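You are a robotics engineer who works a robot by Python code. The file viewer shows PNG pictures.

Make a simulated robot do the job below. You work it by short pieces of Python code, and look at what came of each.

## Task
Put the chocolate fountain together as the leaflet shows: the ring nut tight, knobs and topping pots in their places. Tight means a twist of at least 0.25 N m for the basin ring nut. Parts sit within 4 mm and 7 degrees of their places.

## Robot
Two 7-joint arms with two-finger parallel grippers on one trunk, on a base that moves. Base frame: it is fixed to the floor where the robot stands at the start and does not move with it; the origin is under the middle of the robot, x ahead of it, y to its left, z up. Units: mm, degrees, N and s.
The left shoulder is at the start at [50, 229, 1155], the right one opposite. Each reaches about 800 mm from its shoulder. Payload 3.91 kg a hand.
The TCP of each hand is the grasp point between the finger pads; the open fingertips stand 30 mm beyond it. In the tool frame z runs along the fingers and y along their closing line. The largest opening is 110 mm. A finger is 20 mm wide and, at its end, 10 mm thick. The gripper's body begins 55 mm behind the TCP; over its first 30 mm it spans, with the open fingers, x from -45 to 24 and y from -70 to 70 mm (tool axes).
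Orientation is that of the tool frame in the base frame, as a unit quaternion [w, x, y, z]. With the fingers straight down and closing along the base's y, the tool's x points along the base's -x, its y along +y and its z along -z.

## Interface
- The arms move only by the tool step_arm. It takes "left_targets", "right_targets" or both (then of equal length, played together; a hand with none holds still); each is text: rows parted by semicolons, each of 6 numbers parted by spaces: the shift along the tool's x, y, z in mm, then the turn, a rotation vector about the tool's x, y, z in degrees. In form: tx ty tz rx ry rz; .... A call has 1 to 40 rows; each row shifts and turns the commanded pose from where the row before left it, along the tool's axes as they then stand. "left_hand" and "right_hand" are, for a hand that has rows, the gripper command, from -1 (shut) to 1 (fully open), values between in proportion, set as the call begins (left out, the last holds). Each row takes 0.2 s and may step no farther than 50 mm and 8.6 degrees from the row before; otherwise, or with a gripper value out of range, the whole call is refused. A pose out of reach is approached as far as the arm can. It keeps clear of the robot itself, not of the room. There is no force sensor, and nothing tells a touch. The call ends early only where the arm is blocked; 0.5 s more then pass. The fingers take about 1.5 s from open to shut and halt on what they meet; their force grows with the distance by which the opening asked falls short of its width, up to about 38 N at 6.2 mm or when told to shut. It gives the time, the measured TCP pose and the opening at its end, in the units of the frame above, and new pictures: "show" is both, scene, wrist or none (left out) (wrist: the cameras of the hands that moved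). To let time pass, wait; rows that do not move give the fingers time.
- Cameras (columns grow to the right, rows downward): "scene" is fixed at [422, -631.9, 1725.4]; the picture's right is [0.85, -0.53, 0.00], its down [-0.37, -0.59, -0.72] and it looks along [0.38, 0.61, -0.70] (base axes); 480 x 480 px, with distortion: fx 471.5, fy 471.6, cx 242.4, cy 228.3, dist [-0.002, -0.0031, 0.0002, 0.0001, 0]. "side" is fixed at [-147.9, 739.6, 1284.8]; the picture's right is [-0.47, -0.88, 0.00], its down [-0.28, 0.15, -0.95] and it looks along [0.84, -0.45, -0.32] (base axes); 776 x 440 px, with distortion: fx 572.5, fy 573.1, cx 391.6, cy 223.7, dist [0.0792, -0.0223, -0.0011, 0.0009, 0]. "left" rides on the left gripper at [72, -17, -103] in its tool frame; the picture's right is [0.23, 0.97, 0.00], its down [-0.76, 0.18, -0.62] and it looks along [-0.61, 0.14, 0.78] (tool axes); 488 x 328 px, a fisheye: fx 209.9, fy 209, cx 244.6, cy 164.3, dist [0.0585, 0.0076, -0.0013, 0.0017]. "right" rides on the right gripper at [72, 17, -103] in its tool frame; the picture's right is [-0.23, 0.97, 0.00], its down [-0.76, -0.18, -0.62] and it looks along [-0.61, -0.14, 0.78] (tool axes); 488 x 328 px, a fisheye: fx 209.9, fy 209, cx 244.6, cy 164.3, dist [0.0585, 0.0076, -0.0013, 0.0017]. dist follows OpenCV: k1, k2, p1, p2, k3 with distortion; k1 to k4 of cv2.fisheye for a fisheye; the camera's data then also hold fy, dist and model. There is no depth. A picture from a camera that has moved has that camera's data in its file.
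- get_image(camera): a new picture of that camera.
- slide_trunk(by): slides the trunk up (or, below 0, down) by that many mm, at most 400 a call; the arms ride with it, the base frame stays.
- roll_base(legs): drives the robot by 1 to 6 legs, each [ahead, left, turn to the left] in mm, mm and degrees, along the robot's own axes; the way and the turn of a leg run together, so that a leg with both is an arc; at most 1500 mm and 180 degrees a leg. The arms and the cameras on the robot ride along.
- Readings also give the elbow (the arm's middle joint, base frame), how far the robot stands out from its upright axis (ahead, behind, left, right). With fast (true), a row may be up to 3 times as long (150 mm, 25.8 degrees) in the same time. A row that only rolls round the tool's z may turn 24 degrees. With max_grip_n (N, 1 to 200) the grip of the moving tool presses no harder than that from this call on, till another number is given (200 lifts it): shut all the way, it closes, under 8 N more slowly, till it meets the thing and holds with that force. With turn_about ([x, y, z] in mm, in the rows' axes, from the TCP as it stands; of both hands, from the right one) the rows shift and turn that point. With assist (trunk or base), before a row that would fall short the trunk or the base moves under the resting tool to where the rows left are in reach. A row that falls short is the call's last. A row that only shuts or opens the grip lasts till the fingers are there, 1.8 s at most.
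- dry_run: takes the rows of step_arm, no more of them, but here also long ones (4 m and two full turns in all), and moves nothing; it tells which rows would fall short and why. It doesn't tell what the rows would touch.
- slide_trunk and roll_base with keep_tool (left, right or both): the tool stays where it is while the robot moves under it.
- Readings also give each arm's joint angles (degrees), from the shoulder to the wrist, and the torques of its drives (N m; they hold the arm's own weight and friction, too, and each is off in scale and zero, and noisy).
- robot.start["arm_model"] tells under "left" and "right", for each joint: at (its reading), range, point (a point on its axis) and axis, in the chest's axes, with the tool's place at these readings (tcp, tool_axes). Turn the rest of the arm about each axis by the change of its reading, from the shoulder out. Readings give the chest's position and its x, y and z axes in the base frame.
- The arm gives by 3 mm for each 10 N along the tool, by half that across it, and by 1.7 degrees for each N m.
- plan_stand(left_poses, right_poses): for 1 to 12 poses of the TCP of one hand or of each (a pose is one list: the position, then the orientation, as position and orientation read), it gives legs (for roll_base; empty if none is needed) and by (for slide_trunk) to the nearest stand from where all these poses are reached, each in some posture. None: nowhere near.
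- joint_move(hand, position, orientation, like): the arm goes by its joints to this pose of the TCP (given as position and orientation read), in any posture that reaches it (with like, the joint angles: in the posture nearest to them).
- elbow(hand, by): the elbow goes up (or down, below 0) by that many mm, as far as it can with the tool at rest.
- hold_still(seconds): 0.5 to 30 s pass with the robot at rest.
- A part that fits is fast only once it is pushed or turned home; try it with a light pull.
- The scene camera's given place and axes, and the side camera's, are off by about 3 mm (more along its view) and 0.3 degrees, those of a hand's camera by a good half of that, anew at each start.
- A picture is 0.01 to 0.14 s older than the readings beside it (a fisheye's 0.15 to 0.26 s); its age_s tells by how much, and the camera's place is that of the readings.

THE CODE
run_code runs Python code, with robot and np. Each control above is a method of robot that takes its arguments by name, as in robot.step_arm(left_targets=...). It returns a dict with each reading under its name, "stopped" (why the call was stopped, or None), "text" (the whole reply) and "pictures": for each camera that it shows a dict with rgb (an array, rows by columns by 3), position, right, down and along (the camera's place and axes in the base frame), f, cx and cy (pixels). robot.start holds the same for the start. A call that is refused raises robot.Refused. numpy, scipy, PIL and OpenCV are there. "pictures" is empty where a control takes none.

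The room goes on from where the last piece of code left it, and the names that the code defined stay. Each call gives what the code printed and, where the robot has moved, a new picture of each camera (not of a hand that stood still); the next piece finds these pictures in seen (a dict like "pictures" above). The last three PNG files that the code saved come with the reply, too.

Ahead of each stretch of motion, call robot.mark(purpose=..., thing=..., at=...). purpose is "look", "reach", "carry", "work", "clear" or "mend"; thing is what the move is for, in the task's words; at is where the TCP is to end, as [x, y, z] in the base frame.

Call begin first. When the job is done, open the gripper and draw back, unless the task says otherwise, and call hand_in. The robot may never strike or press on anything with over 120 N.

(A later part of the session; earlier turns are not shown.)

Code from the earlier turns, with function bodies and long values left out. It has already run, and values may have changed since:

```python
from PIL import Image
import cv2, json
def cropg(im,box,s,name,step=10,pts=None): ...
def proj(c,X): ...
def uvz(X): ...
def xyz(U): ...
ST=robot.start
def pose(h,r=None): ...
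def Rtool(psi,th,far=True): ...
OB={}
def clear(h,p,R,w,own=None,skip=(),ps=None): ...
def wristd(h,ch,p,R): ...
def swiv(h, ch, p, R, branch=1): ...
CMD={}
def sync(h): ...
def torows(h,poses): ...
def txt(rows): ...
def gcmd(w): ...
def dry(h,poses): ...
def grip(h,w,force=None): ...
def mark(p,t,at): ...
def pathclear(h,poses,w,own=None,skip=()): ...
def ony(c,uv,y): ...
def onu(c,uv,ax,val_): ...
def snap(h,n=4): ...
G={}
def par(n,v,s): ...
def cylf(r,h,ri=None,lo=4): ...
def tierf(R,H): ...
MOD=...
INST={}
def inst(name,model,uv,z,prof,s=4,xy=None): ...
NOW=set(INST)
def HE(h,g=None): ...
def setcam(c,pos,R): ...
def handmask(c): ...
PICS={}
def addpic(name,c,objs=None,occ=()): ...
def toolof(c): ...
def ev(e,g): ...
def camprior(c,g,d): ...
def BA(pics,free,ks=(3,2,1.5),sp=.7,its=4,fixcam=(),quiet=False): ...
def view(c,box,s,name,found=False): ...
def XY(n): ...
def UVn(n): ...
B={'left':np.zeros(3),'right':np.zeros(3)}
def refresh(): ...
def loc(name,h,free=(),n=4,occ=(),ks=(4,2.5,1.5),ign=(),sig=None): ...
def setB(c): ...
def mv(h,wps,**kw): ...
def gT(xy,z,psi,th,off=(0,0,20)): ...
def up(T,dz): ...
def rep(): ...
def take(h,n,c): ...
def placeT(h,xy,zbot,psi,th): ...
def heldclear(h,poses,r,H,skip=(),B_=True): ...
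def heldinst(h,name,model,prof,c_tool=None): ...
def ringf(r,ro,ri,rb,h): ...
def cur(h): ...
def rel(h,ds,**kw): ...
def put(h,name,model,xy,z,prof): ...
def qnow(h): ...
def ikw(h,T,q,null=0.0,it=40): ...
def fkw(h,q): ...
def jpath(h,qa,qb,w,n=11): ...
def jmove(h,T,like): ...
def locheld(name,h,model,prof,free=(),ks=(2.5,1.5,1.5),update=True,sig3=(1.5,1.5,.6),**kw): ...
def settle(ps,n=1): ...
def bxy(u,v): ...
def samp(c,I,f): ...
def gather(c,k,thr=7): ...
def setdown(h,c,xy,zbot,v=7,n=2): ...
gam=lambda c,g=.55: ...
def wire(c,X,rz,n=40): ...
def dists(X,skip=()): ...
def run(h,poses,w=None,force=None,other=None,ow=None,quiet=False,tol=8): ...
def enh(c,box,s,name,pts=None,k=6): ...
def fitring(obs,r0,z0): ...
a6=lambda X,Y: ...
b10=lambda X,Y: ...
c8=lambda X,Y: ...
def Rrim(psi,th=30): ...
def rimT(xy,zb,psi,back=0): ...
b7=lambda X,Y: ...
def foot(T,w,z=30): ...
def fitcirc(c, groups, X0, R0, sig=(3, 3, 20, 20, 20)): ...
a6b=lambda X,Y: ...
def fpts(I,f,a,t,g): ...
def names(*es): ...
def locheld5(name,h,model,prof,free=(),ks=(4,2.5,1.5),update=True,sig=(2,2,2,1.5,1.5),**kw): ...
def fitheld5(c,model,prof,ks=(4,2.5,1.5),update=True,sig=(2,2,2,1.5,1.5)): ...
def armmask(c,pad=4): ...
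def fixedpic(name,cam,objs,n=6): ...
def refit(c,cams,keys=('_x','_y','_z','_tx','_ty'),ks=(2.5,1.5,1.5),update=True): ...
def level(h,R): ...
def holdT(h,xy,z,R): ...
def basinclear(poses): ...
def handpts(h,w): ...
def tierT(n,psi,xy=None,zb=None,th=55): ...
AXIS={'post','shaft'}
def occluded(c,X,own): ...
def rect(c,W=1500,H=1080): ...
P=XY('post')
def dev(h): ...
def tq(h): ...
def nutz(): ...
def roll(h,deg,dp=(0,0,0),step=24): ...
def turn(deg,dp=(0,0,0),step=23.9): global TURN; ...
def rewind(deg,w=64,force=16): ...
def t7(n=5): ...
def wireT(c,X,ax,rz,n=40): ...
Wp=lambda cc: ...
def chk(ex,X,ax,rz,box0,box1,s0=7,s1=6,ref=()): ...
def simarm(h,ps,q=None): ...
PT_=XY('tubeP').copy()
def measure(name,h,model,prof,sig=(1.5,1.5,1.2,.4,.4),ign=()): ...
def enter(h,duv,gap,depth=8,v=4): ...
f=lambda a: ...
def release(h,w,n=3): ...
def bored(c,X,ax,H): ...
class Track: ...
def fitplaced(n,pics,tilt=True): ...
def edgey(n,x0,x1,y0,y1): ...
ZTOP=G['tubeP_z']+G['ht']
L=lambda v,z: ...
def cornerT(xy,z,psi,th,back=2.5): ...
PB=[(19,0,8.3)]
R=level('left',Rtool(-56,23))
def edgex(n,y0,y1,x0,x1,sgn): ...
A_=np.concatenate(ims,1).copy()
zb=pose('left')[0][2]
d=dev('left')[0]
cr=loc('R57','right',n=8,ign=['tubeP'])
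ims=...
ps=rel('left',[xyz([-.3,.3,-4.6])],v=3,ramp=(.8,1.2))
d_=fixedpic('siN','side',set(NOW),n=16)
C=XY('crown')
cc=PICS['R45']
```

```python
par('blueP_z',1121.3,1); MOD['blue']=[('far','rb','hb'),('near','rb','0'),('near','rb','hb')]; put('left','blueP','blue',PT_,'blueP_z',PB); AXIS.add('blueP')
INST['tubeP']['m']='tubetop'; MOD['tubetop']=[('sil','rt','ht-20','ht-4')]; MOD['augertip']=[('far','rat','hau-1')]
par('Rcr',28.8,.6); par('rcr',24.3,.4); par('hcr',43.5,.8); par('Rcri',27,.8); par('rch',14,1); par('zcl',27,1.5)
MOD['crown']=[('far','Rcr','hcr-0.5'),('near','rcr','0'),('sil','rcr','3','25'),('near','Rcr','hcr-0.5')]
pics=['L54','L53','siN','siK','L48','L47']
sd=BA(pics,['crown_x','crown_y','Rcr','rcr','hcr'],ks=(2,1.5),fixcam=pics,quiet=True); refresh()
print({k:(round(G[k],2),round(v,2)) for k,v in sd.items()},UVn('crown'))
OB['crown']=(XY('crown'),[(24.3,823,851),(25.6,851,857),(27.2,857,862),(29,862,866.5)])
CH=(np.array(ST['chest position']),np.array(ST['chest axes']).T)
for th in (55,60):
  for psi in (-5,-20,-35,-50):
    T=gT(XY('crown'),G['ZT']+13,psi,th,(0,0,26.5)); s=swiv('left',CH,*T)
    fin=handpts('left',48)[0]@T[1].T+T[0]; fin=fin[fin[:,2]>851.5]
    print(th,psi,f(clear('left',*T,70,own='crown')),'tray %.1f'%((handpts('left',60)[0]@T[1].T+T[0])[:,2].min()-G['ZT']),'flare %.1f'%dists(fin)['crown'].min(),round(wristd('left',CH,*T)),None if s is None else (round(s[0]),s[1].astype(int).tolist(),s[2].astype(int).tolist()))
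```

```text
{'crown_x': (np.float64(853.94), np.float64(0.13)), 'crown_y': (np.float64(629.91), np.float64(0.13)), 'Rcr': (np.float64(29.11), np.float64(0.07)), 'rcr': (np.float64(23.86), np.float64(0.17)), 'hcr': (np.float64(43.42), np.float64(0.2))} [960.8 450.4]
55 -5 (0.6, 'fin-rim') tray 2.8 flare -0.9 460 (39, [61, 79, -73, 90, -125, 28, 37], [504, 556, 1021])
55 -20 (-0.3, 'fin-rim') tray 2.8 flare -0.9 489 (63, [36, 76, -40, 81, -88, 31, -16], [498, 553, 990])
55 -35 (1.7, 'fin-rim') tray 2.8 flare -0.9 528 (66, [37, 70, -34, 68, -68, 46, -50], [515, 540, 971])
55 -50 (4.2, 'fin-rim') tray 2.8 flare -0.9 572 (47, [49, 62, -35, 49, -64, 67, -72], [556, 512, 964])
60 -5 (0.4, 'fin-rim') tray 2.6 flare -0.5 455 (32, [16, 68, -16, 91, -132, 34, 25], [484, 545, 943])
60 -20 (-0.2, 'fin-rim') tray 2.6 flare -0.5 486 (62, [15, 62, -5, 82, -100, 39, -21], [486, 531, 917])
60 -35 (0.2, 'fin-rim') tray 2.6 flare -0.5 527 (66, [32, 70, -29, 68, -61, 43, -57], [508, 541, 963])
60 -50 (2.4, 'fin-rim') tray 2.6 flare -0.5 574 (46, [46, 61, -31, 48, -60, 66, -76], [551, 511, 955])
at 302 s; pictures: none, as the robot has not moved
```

```python
B['left']=np.array([-0.6,0.5,-2.3])
GC=(-44,58)
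Tc=gT(XY('crown'),G['ZT']+13.5,*GC,(0,0,26.5)); Tpre=(Tc[0]-Tc[1][:,2]*40+[0,0,14],Tc[1])
print(f(clear('left',*Tc,62,own='crown')),round(wristd('left',CH,*Tc)))
p0,R0=pose('left')
mark('clear','blue disc',p0-R0[:,2]*50)
release('left',62,3)
p0,R0=cur('left')
ps=mv('left',[(p0-R0[:,2]*22+xyz([-12,22,14]),R0),(xyz([835,290,1085]),Rtool(-50,42)),(Tpre[0]+xyz([-20,12,50]),Tc[1]),Tpre],v=45,blend=45,ramp=(2.5,3.5))
cl=[(round(a),b) for a,b in [clear('left',p,R_,62) for i,(p,R_) in enumerate(ps)]]
dr=dry('left',ps+mv('left',[Tc])[-1:]); print(len(ps),cl,dr,[a[2] for a in simarm('left',ps)])
assert min(a for a,b in cl[2:])>13 and 'every row' in dr
mark('reach','crown',Tc[0])
run('left',settle(ps,2))
c=loc('L74','left',free=['crown_x','crown_y']); print(UVn('crown'))
s=fixedpic('scO','scene',set(NOW),n=12); d_=fixedpic('siO','side',set(NOW),n=12); cr=loc('R58','right',n=8)
fitplaced('blueP',['scO','siO','R58'],tilt=False)
view(c,(150,40,350,230),4.5,'a.png'); view(cr,(170,5,245,70),12,'b.png'); cropg(d_['rgb'],(412,100,462,145),15,'c.png',pts=wire(d_,[*XY('blueP'),G['blueP_z']],[(18.8,0),(18.8,8.3)],n=30))
```

```text
(3.6, 'fin-rim') 554
t 303.0 stopped None
  left uvz [ 763.8   23.2 1155.1] w 62.4 meas-cmd [-0.1 -0.1 -3. ] [-0.28, -0.03, 0.17] q [118, 26, -78, 83, -73, 94, 19] elb [ 644.  343. 1193.]
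17 [(14, 'fin-blueP'), (29, 'fin-blueP'), (32, 'fin-blueP'), (50, 'fin-blueP'), (77, 'fin-tierSP'), (100, 'fin-tierSP'), (133, 'fin-tierSP'), (154, 'fin-basinP'), (170, 'fin-basinP'), (166, 'fin-crown'), (131, 'fin-crown'), (101, 'fin-crown'), (77, 'fin-crown'), (54, 'fin-crown'), (32, 'fin-crown'), (19, 'fin-crown'), (15, 'fin-crown')] every row is in reach [483, 481, 462, 445, 433, 426, 425, 429, 434, 443, 457, 476, 499, 523, 537, 541, 543]
t 307.1 stopped None
  left uvz [920.3 489.2 887.2] w 62.4 meas-cmd [-0.5  0.1 -0.7] [-0.06, 0.19, -0.15] q [72, 79, -81, 62, -33, 51, -75] elb [ 512.  554. 1037.]
L74 n 162 med 0.36 dev [-0.56, 0.2, -0.73, 0.1, 0.05, -0.07] sd [0.61, 0.69, 0.41]
  true-cmd [-0.9, 0.95, -1.88] [0.06, 0.19, -0.18] B [-0.6, 0.5, -2.3]
[962.2 451.7]
R58 n 272 med 0.27 dev [0.62, -1.52, -1.05, -0.19, -0.05, -0.06] sd [0.52, 0.47, 0.42]
  true-cmd [0.63, -1.11, -1.14] [-0.44, -0.16, -0.12] B [0.3, -0.2, -1.0]
blueP [768.1  19.1] {'_x': (749.45, 0.38), '_y': (169.27, 0.57), '_z': (1123.08, 0.23)}
at 307 s; pictures: scene, left, side, a.png, b.png, c.png
```

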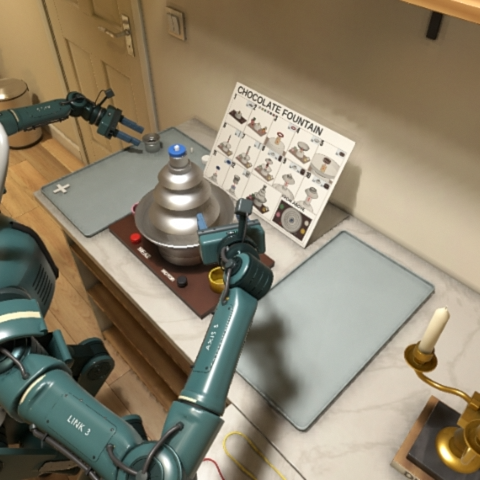

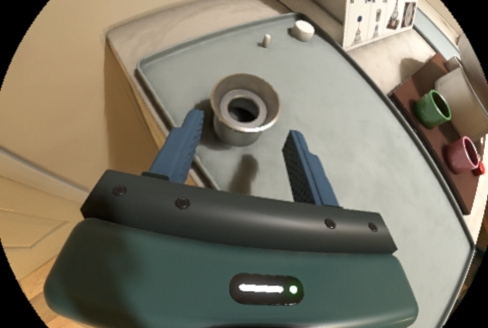

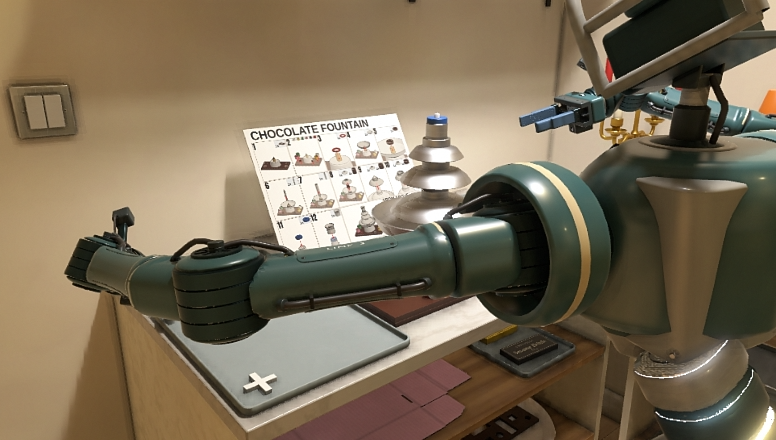

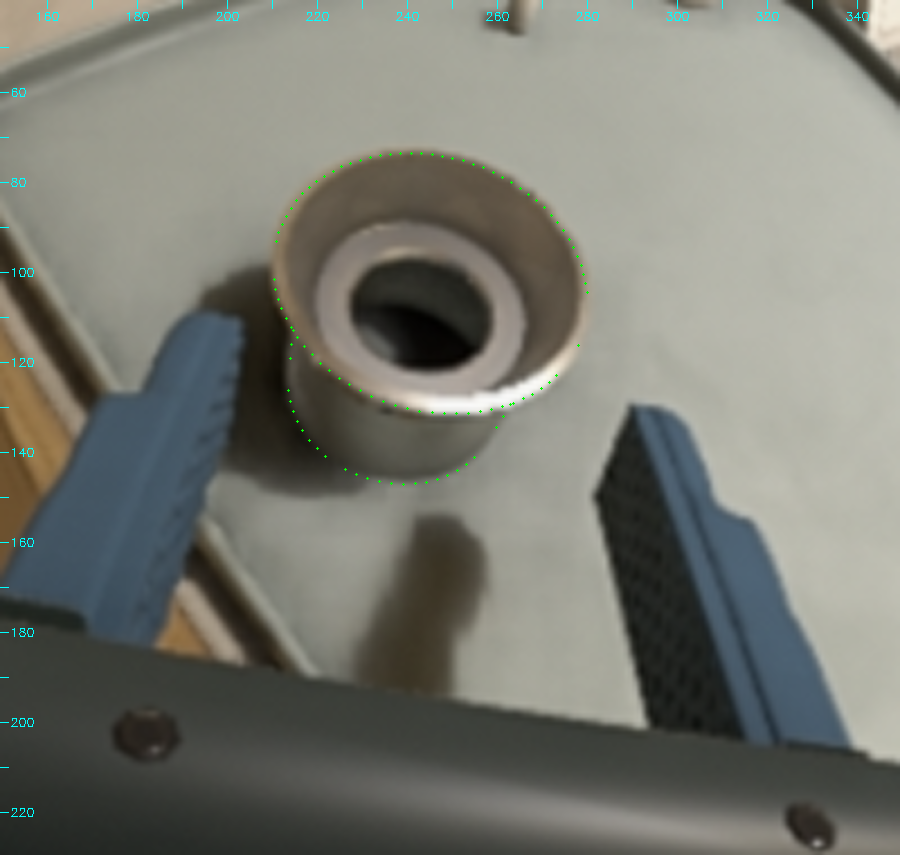

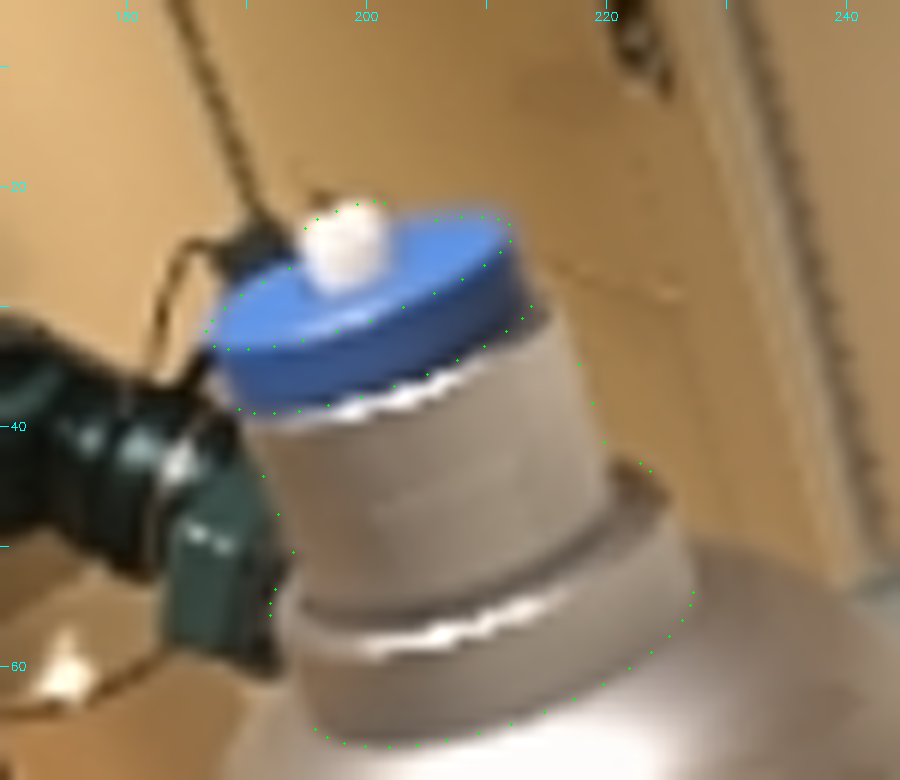

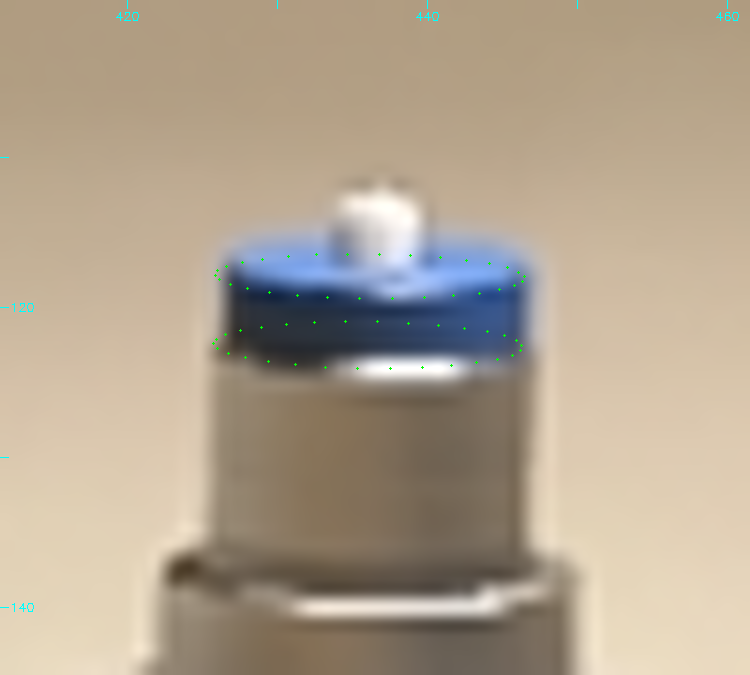

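```python
nm=['siI','siJ','siK','siL','siM','siO']
for n in nm:
    F=PICS[n]['f32']; print(n,'x426',F.mean(2)[119:128,426].round().astype(int).tolist(),'x446',F.mean(2)[119:128,446].round().astype(int).tolist(),'x438',F.mean(2)[119:128,437:441].mean(1).round().astype(int).tolist())
ims=[cv2.resize(np.ascontiguousarray(PICS[n]['rgb'][110:134,420:452]),None,fx=13,fy=13,interpolation=cv2.INTER_NEAREST) for n in nm]
Image.fromarray(np.concatenate([np.concatenate(ims[:3],1),np.concatenate(ims[3:],1)],0)).save('a.png')
ims=[]
for n in ['R50','R54','R55','R56','R57','R58']:
    cc=PICS[n]; u0,v0=proj(cc,np.array([[*PT_,1120.]]))[0]; M=np.array([[10,0,190-10*u0],[0,10,170-10*v0]])
    im=cv2.warpAffine(cc['rgb'],M,(400,460),flags=cv2.INTER_CUBIC).copy()
    for pp in wire(cc,[*PT_,0],[(20,1120.1),(25.3,1095.6)],n=40):
        for u,v in pp: cv2.circle(im,(int(round(10*(u-u0)+190)),int(round(10*(v-v0)+170))),1,(0,255,0),-1)
    ims.append(im)
Image.fromarray(np.concatenate([np.concatenate(ims[:3],1),np.concatenate(ims[3:],1)],0)).save('b.png')
```

```text
siI x426 [180, 182, 185, 190, 131, 153, 152, 151, 152] x446 [184, 186, 192, 137, 137, 133, 115, 117, 118] x438 [208, 202, 183, 114, 127, 255, 150, 100, 107]
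siJ x426 [179, 180, 182, 186, 169, 156, 150, 150, 152] x446 [182, 184, 185, 192, 157, 127, 119, 113, 115] x438 [213, 206, 199, 192, 129, 210, 252, 110, 100]
siK x426 [180, 181, 183, 187, 167, 155, 149, 148, 147] x446 [184, 185, 186, 193, 157, 127, 116, 109, 112] x438 [213, 207, 199, 192, 129, 211, 252, 111, 101]
siL x426 [53, 49, 74, 138, 112, 157, 152, 149, 148] x446 [24, 25, 26, 23, 44, 79, 101, 102, 101] x438 [34, 36, 38, 37, 40, 91, 101, 89, 90]
siM x426 [48, 102, 199, 170, 119, 156, 152, 150, 149] x446 [24, 24, 83, 78, 48, 85, 106, 103, 102] x438 [42, 42, 43, 26, 26, 86, 97, 90, 89]
siO x426 [167, 168, 162, 152, 120, 153, 148, 145, 145] x446 [91, 95, 96, 95, 103, 118, 115, 114, 113] x438 [178, 69, 74, 68, 93, 255, 150, 97, 102]
at 307 s; pictures: a.png, b.png
```

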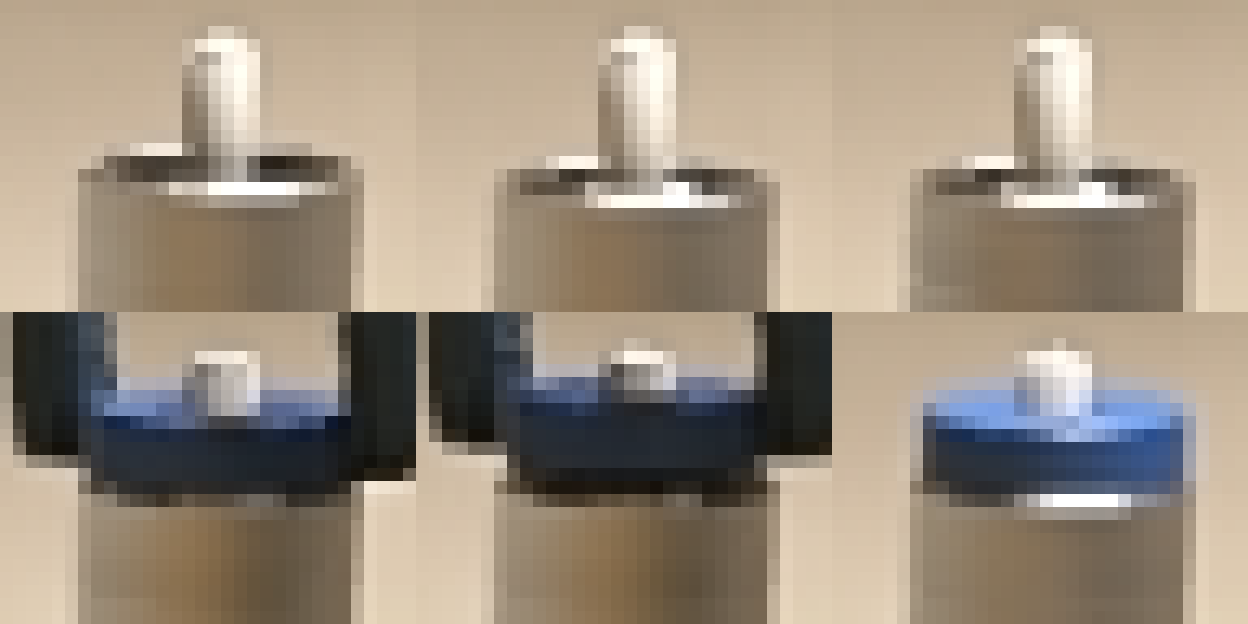

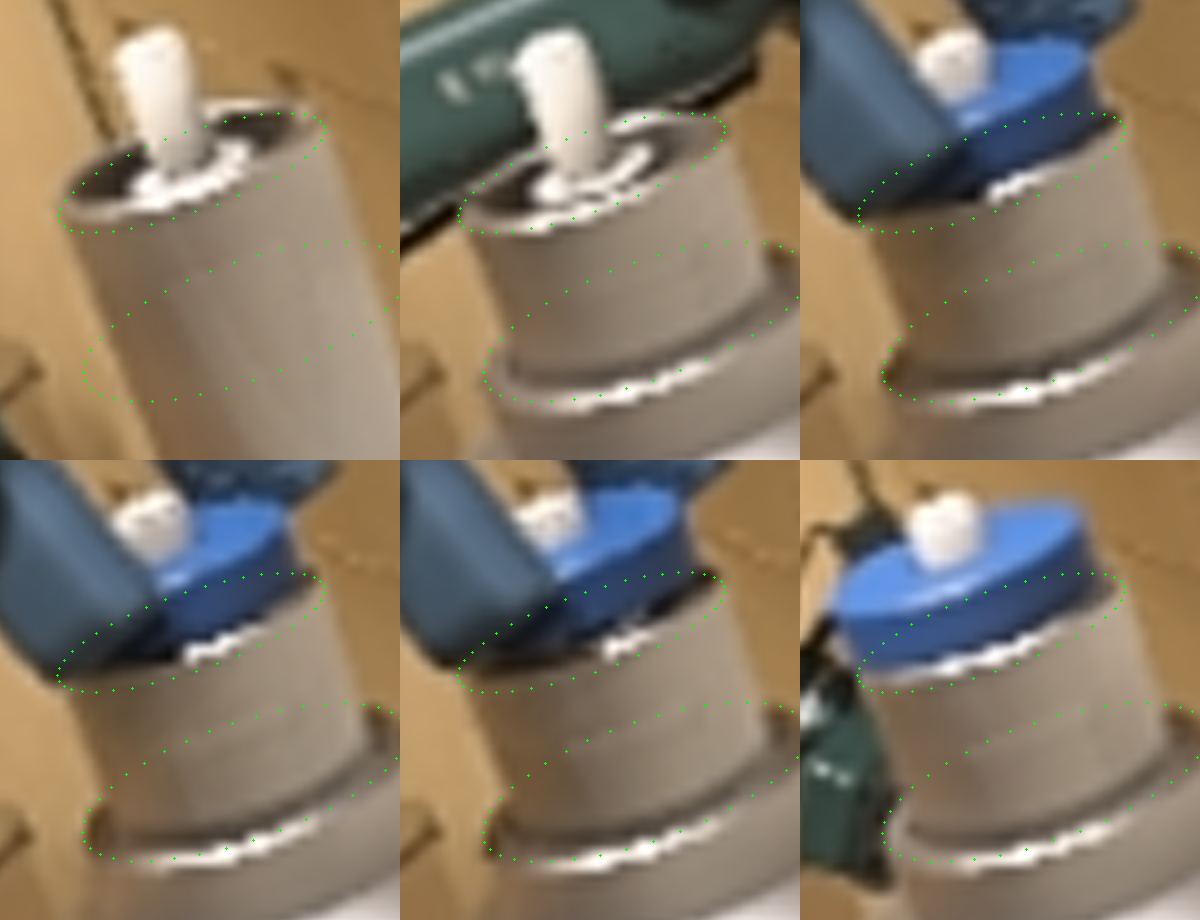

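```python
import inspect
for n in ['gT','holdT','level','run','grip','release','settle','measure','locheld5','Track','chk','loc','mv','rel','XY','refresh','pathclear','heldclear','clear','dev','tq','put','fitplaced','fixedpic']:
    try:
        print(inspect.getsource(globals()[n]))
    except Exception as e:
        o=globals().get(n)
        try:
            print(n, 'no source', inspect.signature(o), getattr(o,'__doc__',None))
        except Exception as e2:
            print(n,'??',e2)
print(B, P, PT_, XY('crown'), G['ZT'])
print(MOD['crown'])
print(OB.keys())
```

```text
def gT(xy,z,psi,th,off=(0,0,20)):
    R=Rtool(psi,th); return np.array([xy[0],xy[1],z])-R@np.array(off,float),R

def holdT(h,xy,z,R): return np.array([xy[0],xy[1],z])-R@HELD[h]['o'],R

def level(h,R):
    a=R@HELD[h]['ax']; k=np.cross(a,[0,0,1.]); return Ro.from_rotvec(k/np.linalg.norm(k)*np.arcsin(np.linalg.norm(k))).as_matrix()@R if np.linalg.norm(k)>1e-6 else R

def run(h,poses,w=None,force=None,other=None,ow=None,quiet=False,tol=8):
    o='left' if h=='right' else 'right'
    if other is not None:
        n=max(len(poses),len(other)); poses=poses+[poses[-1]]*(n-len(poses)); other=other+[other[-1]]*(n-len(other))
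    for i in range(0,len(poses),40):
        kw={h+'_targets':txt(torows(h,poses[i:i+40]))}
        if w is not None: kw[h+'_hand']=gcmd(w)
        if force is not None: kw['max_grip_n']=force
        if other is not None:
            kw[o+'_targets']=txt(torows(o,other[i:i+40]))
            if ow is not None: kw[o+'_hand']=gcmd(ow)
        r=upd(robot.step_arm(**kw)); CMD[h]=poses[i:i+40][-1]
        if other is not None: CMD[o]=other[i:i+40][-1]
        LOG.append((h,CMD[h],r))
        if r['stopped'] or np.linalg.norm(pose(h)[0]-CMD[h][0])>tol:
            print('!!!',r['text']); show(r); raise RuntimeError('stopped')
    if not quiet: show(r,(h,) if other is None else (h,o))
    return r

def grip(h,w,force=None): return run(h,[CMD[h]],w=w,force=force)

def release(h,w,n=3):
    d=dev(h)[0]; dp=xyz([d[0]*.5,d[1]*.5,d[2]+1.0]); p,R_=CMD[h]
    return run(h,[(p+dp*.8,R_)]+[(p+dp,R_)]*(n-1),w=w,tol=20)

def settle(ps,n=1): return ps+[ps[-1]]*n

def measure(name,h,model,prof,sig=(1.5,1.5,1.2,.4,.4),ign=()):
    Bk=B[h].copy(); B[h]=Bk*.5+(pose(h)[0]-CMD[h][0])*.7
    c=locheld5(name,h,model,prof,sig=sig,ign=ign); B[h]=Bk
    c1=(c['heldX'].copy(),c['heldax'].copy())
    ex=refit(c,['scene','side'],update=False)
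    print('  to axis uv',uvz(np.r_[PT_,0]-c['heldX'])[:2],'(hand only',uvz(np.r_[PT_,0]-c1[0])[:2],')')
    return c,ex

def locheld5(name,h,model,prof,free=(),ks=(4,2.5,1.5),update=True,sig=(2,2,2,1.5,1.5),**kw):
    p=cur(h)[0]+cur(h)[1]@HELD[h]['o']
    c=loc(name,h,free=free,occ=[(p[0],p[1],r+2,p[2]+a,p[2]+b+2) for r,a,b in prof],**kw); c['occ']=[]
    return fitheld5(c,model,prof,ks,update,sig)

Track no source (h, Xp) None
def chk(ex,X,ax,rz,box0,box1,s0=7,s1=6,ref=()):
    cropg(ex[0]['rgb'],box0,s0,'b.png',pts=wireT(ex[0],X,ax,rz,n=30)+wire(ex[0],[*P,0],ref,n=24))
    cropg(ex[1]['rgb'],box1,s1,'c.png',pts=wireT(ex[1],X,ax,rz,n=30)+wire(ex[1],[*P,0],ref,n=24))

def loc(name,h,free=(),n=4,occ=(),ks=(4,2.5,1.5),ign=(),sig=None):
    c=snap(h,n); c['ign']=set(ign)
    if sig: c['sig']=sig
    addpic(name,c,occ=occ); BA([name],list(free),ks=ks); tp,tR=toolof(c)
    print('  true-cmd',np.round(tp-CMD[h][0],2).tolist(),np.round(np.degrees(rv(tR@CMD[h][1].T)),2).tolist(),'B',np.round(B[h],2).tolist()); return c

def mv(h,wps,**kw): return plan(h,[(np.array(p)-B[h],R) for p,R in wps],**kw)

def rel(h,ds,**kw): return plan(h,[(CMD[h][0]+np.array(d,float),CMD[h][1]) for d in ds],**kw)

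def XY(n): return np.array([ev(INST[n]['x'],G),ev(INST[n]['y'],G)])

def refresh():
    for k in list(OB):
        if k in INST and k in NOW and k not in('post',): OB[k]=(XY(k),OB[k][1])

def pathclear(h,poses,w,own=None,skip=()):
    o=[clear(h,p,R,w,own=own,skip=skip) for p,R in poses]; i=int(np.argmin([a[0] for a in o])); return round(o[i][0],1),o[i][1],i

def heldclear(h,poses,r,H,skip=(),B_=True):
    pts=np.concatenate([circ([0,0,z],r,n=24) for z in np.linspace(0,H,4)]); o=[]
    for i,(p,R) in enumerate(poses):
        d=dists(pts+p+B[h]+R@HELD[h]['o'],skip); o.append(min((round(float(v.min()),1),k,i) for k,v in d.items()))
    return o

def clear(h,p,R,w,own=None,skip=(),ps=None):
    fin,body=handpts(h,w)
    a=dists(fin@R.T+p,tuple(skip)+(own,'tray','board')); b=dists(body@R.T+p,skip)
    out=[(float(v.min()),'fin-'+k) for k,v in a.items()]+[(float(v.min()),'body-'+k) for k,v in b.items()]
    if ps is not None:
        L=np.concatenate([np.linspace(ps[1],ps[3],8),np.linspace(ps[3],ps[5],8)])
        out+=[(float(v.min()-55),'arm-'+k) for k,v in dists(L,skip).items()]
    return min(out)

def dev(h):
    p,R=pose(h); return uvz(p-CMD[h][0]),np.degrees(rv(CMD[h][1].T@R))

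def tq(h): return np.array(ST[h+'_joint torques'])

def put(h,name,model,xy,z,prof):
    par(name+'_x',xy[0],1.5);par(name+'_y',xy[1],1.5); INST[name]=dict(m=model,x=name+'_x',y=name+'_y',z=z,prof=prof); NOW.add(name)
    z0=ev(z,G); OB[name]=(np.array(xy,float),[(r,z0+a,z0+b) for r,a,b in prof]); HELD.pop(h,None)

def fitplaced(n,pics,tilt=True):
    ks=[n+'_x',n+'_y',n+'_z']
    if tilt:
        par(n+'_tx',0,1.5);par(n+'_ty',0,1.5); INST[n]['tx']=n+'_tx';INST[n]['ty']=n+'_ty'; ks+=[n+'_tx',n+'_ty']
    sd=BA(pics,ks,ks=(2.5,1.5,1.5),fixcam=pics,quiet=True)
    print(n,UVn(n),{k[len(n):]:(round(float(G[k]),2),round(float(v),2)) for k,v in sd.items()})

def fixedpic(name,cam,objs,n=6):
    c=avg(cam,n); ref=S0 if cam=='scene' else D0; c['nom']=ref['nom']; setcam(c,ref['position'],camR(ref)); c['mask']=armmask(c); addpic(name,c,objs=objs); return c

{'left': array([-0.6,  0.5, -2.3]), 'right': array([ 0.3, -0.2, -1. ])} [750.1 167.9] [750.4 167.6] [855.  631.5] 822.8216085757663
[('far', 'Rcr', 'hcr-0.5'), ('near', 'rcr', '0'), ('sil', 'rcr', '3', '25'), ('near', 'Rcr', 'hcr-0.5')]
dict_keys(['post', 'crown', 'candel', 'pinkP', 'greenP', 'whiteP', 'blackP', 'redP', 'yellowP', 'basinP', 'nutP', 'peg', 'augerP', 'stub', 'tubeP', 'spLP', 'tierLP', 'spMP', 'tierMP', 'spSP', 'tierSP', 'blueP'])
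at 307 s; pictures: none, as the robot has not moved
```

```python
import os
print([ (f,os.path.getsize(f)) for f in os.listdir('.') if f.endswith('.png')])
from PIL import Image
Image.fromarray(robot.get_image(camera='left')['pictures']['left']['rgb']).resize((976,656),Image.LANCZOS).save('a.png')
Image.fromarray(robot.get_image(camera='side')['pictures']['side']['rgb']).resize((1552,880),Image.LANCZOS).save('b.png')
Image.fromarray(robot.get_image(camera='scene')['pictures']['scene']['rgb']).resize((960,960),Image.LANCZOS).save('c.png')
print(OB['crown'],G['Rcr'],G['rcr'],G['hcr'],INST['crown'])
```

```text
[('a.png', 17296), ('c.png', 149604), ('b.png', 699713)]
(array([853.9, 629.9]), [(24.3, 823, 851), (25.6, 851, 857), (27.2, 857, 862), (29, 862, 866.5)]) 29.113543556003208 23.86391150234483 43.41658436112481 {'m': 'crown', 'x': 'crown_x', 'y': 'crown_y', 'z': 'ZT', 'prof': [(27.5, 0, 45)]}
at 307 s; pictures: a.png, b.png, c.png
```

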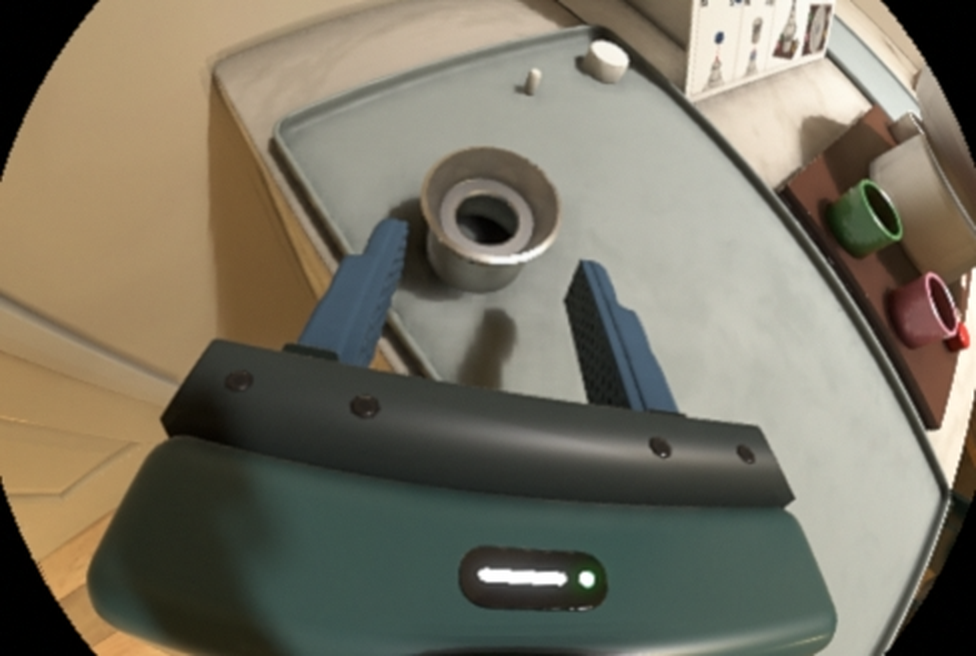

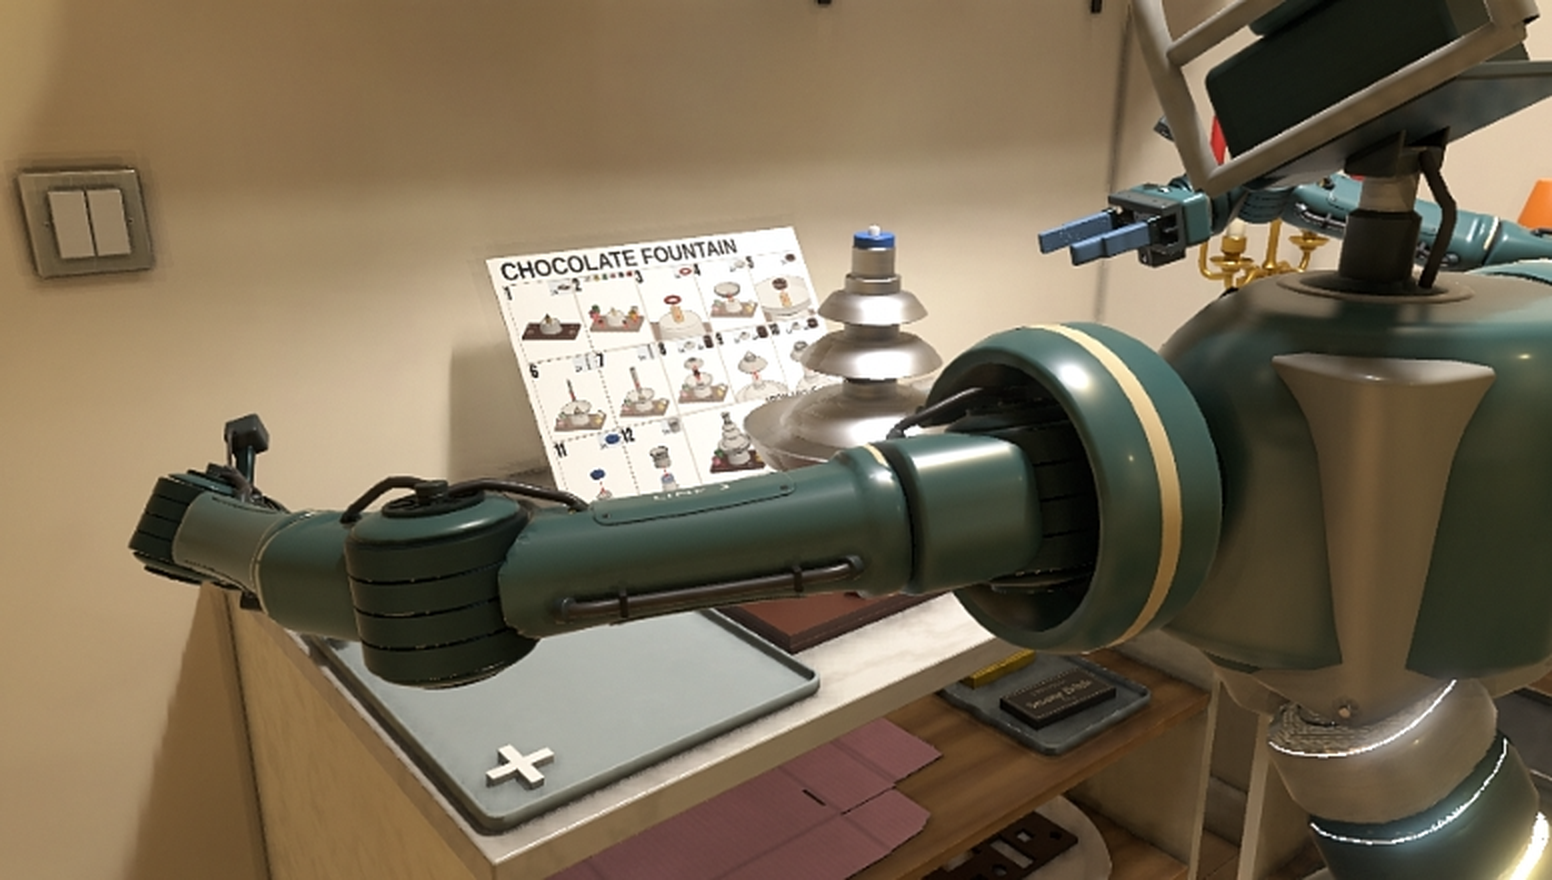

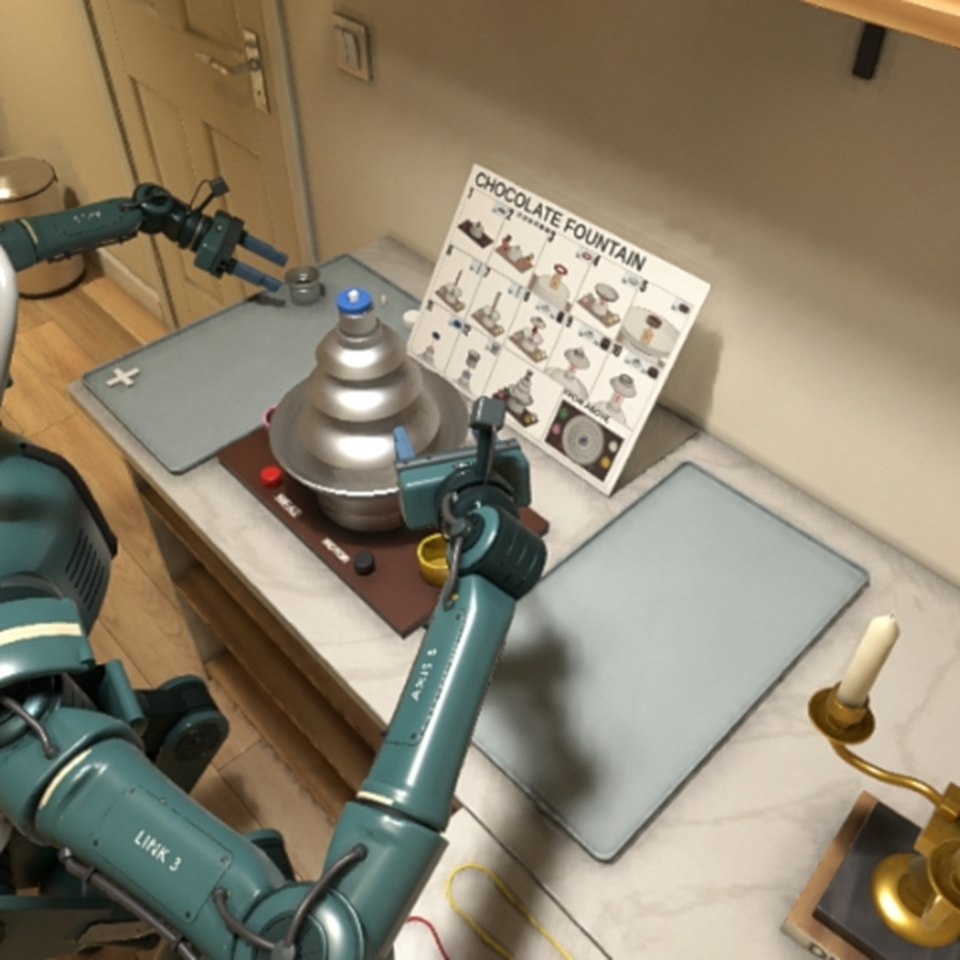

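```python
refresh()
Bold=B['left'].copy(); B['left']=np.array([-0.9,0.9,-2.2])
Tc=gT(XY('crown'),G['ZT']+13.5,-44,58,(0,0,26.5))
print(uvz(Tc[0]),uvz(CMD['left'][0]),uvz(pose('left')[0]))
d=Tc[1].T@(Tc[0]-B['left']-CMD['left'][0]); print('in tool',d)
ps=mv('left',[(Tc[0]-Tc[1][:,2]*22+[0,0,1],Tc[1]),Tc],v=20,blend=15,ramp=(1.5,2.5))
print(len(ps),[np.round(uvz(p),1).tolist() for p,_ in ps])
for w in (62,60,58): print(w,pathclear('left',[(p+B['left'],R) for p,R in ps],w,own='crown'))
print(dry('left',ps))
# fingers vs crown along the way
for p,R in ps:
    fin,body=handpts('left',60); q=fin@R.T+p+B['left']
    print(round(float(dists(q,())['crown'].min()),1),end=' ')
print({k:round(float(v.min()),1) for k,v in dists(q,()).items()})
```

```text
[946.  467.3 850.4] [920.7 488.9 887.9] [920.3 489.2 887.2]
in tool [-11.7  -1.7  47.9]
5 [[923.2, 487.1, 883.5], [930.5, 481.3, 870.7], [939.1, 473.6, 859.7], [944.8, 468.1, 854.4], [946.7, 466.3, 852.6]]
62 (3.6, 'fin-rim', 4)
60 (3.6, 'fin-rim', 4)
58 (3.6, 'fin-rim', 4)
every row is in reach
10.0 3.7 4.6 4.7 4.7 {'post': 363.1, 'crown': 4.7, 'candel': 1019.1, 'pinkP': 283.6, 'greenP': 237.4, 'whiteP': 548.4, 'blackP': 552.1, 'redP': 385.4, 'yellowP': 570.1, 'basinP': 325.1, 'nutP': 412.9, 'peg': 119.2, 'augerP': 507.3, 'stub': 161.9, 'tubeP': 422.8, 'spLP': 418.3, 'tierLP': 365.1, 'spMP': 437.9, 'tierMP': 403.2, 'spSP': 458.7, 'tierSP': 437.0, 'blueP': 495.0, 'tray': 2.0, 'board': 209.8, 'wall': 149.1, 'leaflet': 192.2, 'shelf': 747.3, 'rim': 3.6}
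at 307 s; pictures: scene, side
```

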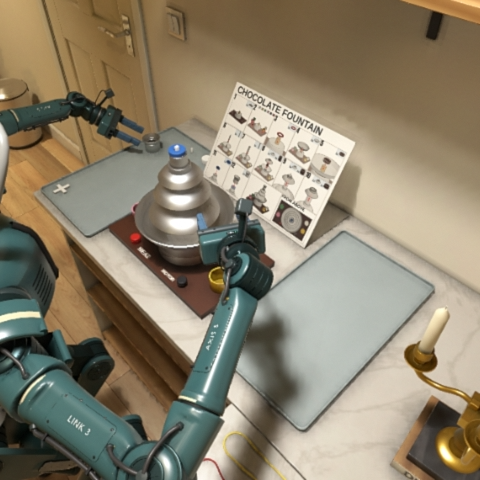

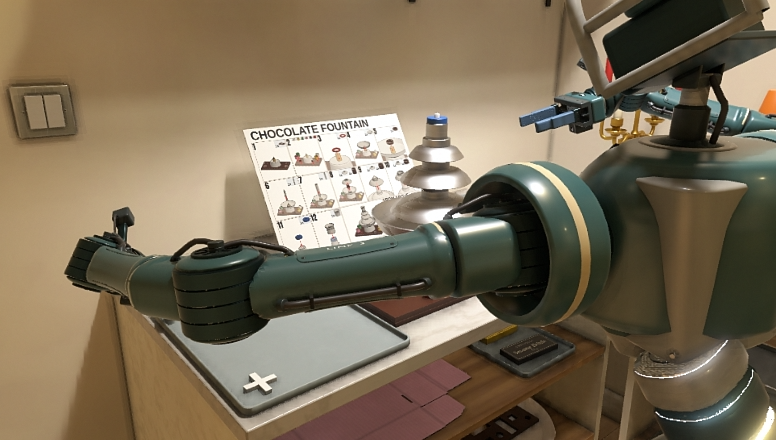

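```python
Tc=gT(XY('crown'),G['ZT']+14.0,-44,58,(0,0,26.0))
ps=mv('left',[(Tc[0]-Tc[1][:,2]*22+[0,0,1],Tc[1]),Tc],v=16,blend=15,ramp=(1.5,2.5))
mark('reach','crown',Tc[0])
run('left',settle(ps,1))
print(dev('left'))
c=loc('L75','left',free=['crown_x','crown_y'])
tp,tR=toolof(c); print('crown in tool',tR.T@(np.r_[XY('crown'),G['ZT']+14]-tp),UVn('crown'))
cropg(c['rgb'],(140,60,360,240),5,'a.png',pts=wire(c,[*XY('crown'),G['ZT']],[(G['rcr'],0),(G['Rcr'],G['hcr'])],n=36))
```

```text
t 308.7 stopped None
  left uvz [946.  465.7 850.4] w 62.4 meas-cmd [-1.  -0.5 -2.4] [-0.06, 0.19, -0.15] q [68, 72, -81, 56, -31, 48, -78] elb [ 540.  537. 1019.]
(array([-1. , -0.3, -2.4]), array([-0.2, -0.1, -0. ]))
L75 n 132 med 0.34 dev [0.09, 0.29, -0.69, 0.15, -0.01, 0.01] sd [0.62, 0.71, 0.3]
  true-cmd [-1.48, -0.06, -2.71] [0.07, 0.16, -0.09] B [-0.9, 0.9, -2.2]
crown in tool [ 0.9 -0.7 26.3] [962.4 450.8]
at 309 s; pictures: scene, left, side, a.png
```

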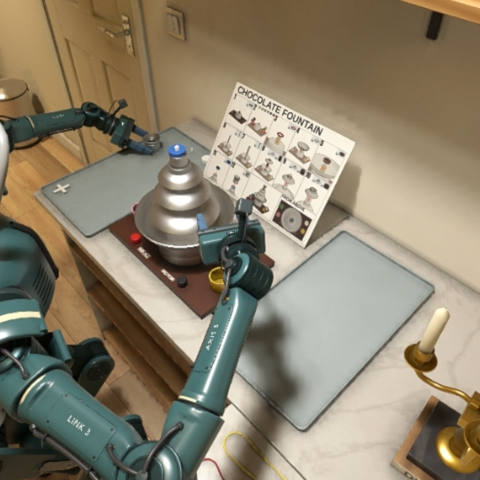

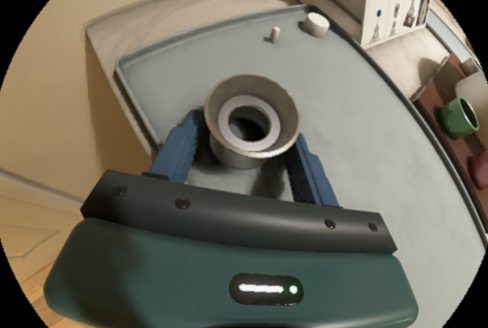

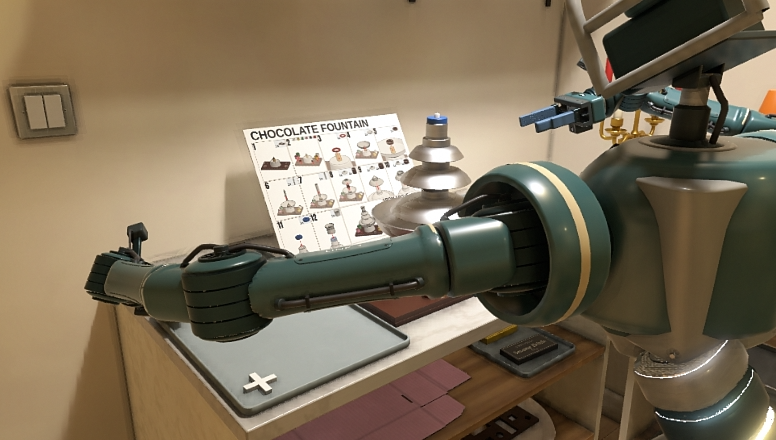

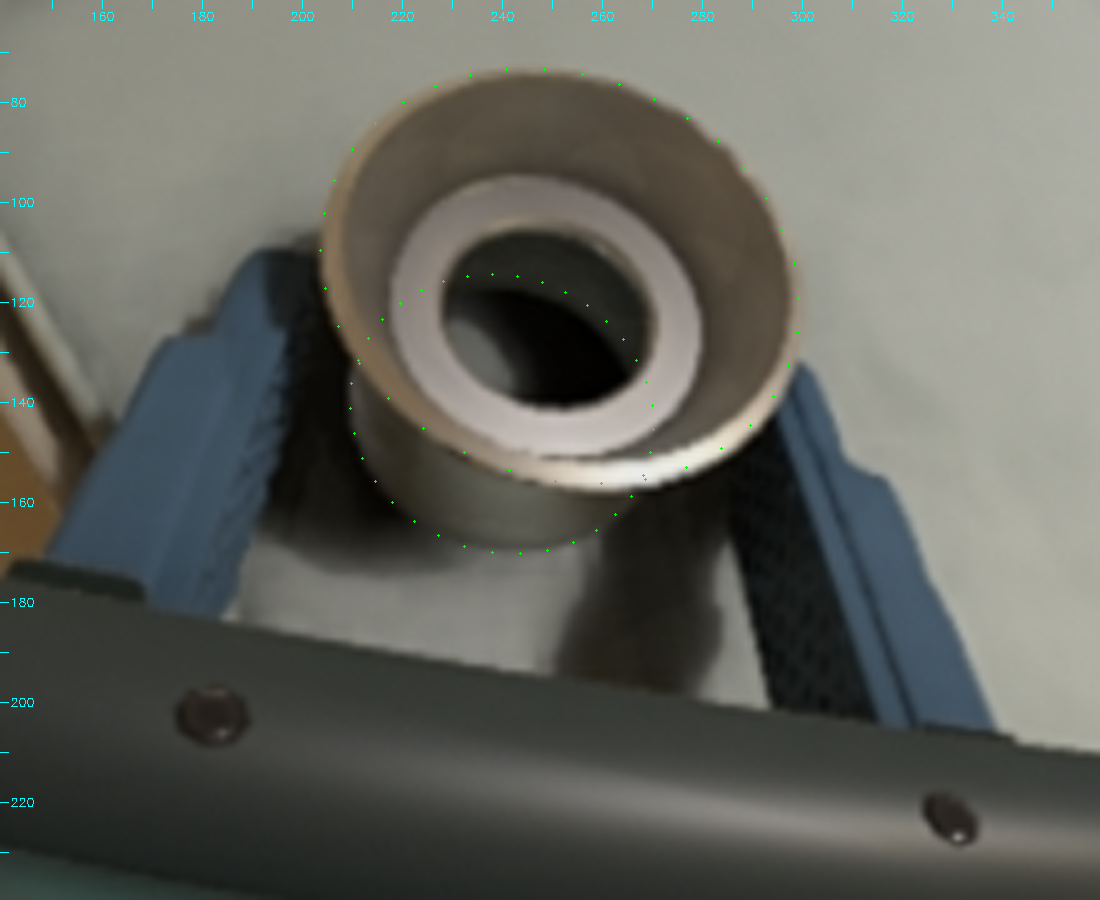

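```python
grip('left',0,force=30)
print(dev('left'))
c=loc('L76','left',free=['crown_x','crown_y'])
take('left','crown',c); print(UVn('crown'))
cropg(c['rgb'],(140,60,360,240),5,'a.png',pts=wire(c,[*XY('crown'),G['ZT']],[(G['rcr'],0),(G['Rcr'],G['hcr'])],n=36))
```

```text
t 309.6 stopped None
  left uvz [944.7 465.9 850.4] w 47.6 meas-cmd [-2.3 -0.5 -2.4] [-0.1, 0.09, 0.11] q [68, 72, -81, 57, -31, 48, -78] elb [ 537.  537. 1019.]
(array([-2.3, -0. , -2.4]), array([ 0. , -0. , -0.2]))
L76 n 114 med 0.31 dev [0.08, 0.19, -0.63, 0.11, 0.0, 0.01] sd [0.63, 0.72, 0.31]
  true-cmd [-2.14, 0.14, -2.42] [0.06, 0.08, 0.22] B [-0.9, 0.9, -2.2]
held offset [-11.1  -0.5  34.1]
[961.9 451. ]
at 310 s; pictures: scene, left, side, a.png
```

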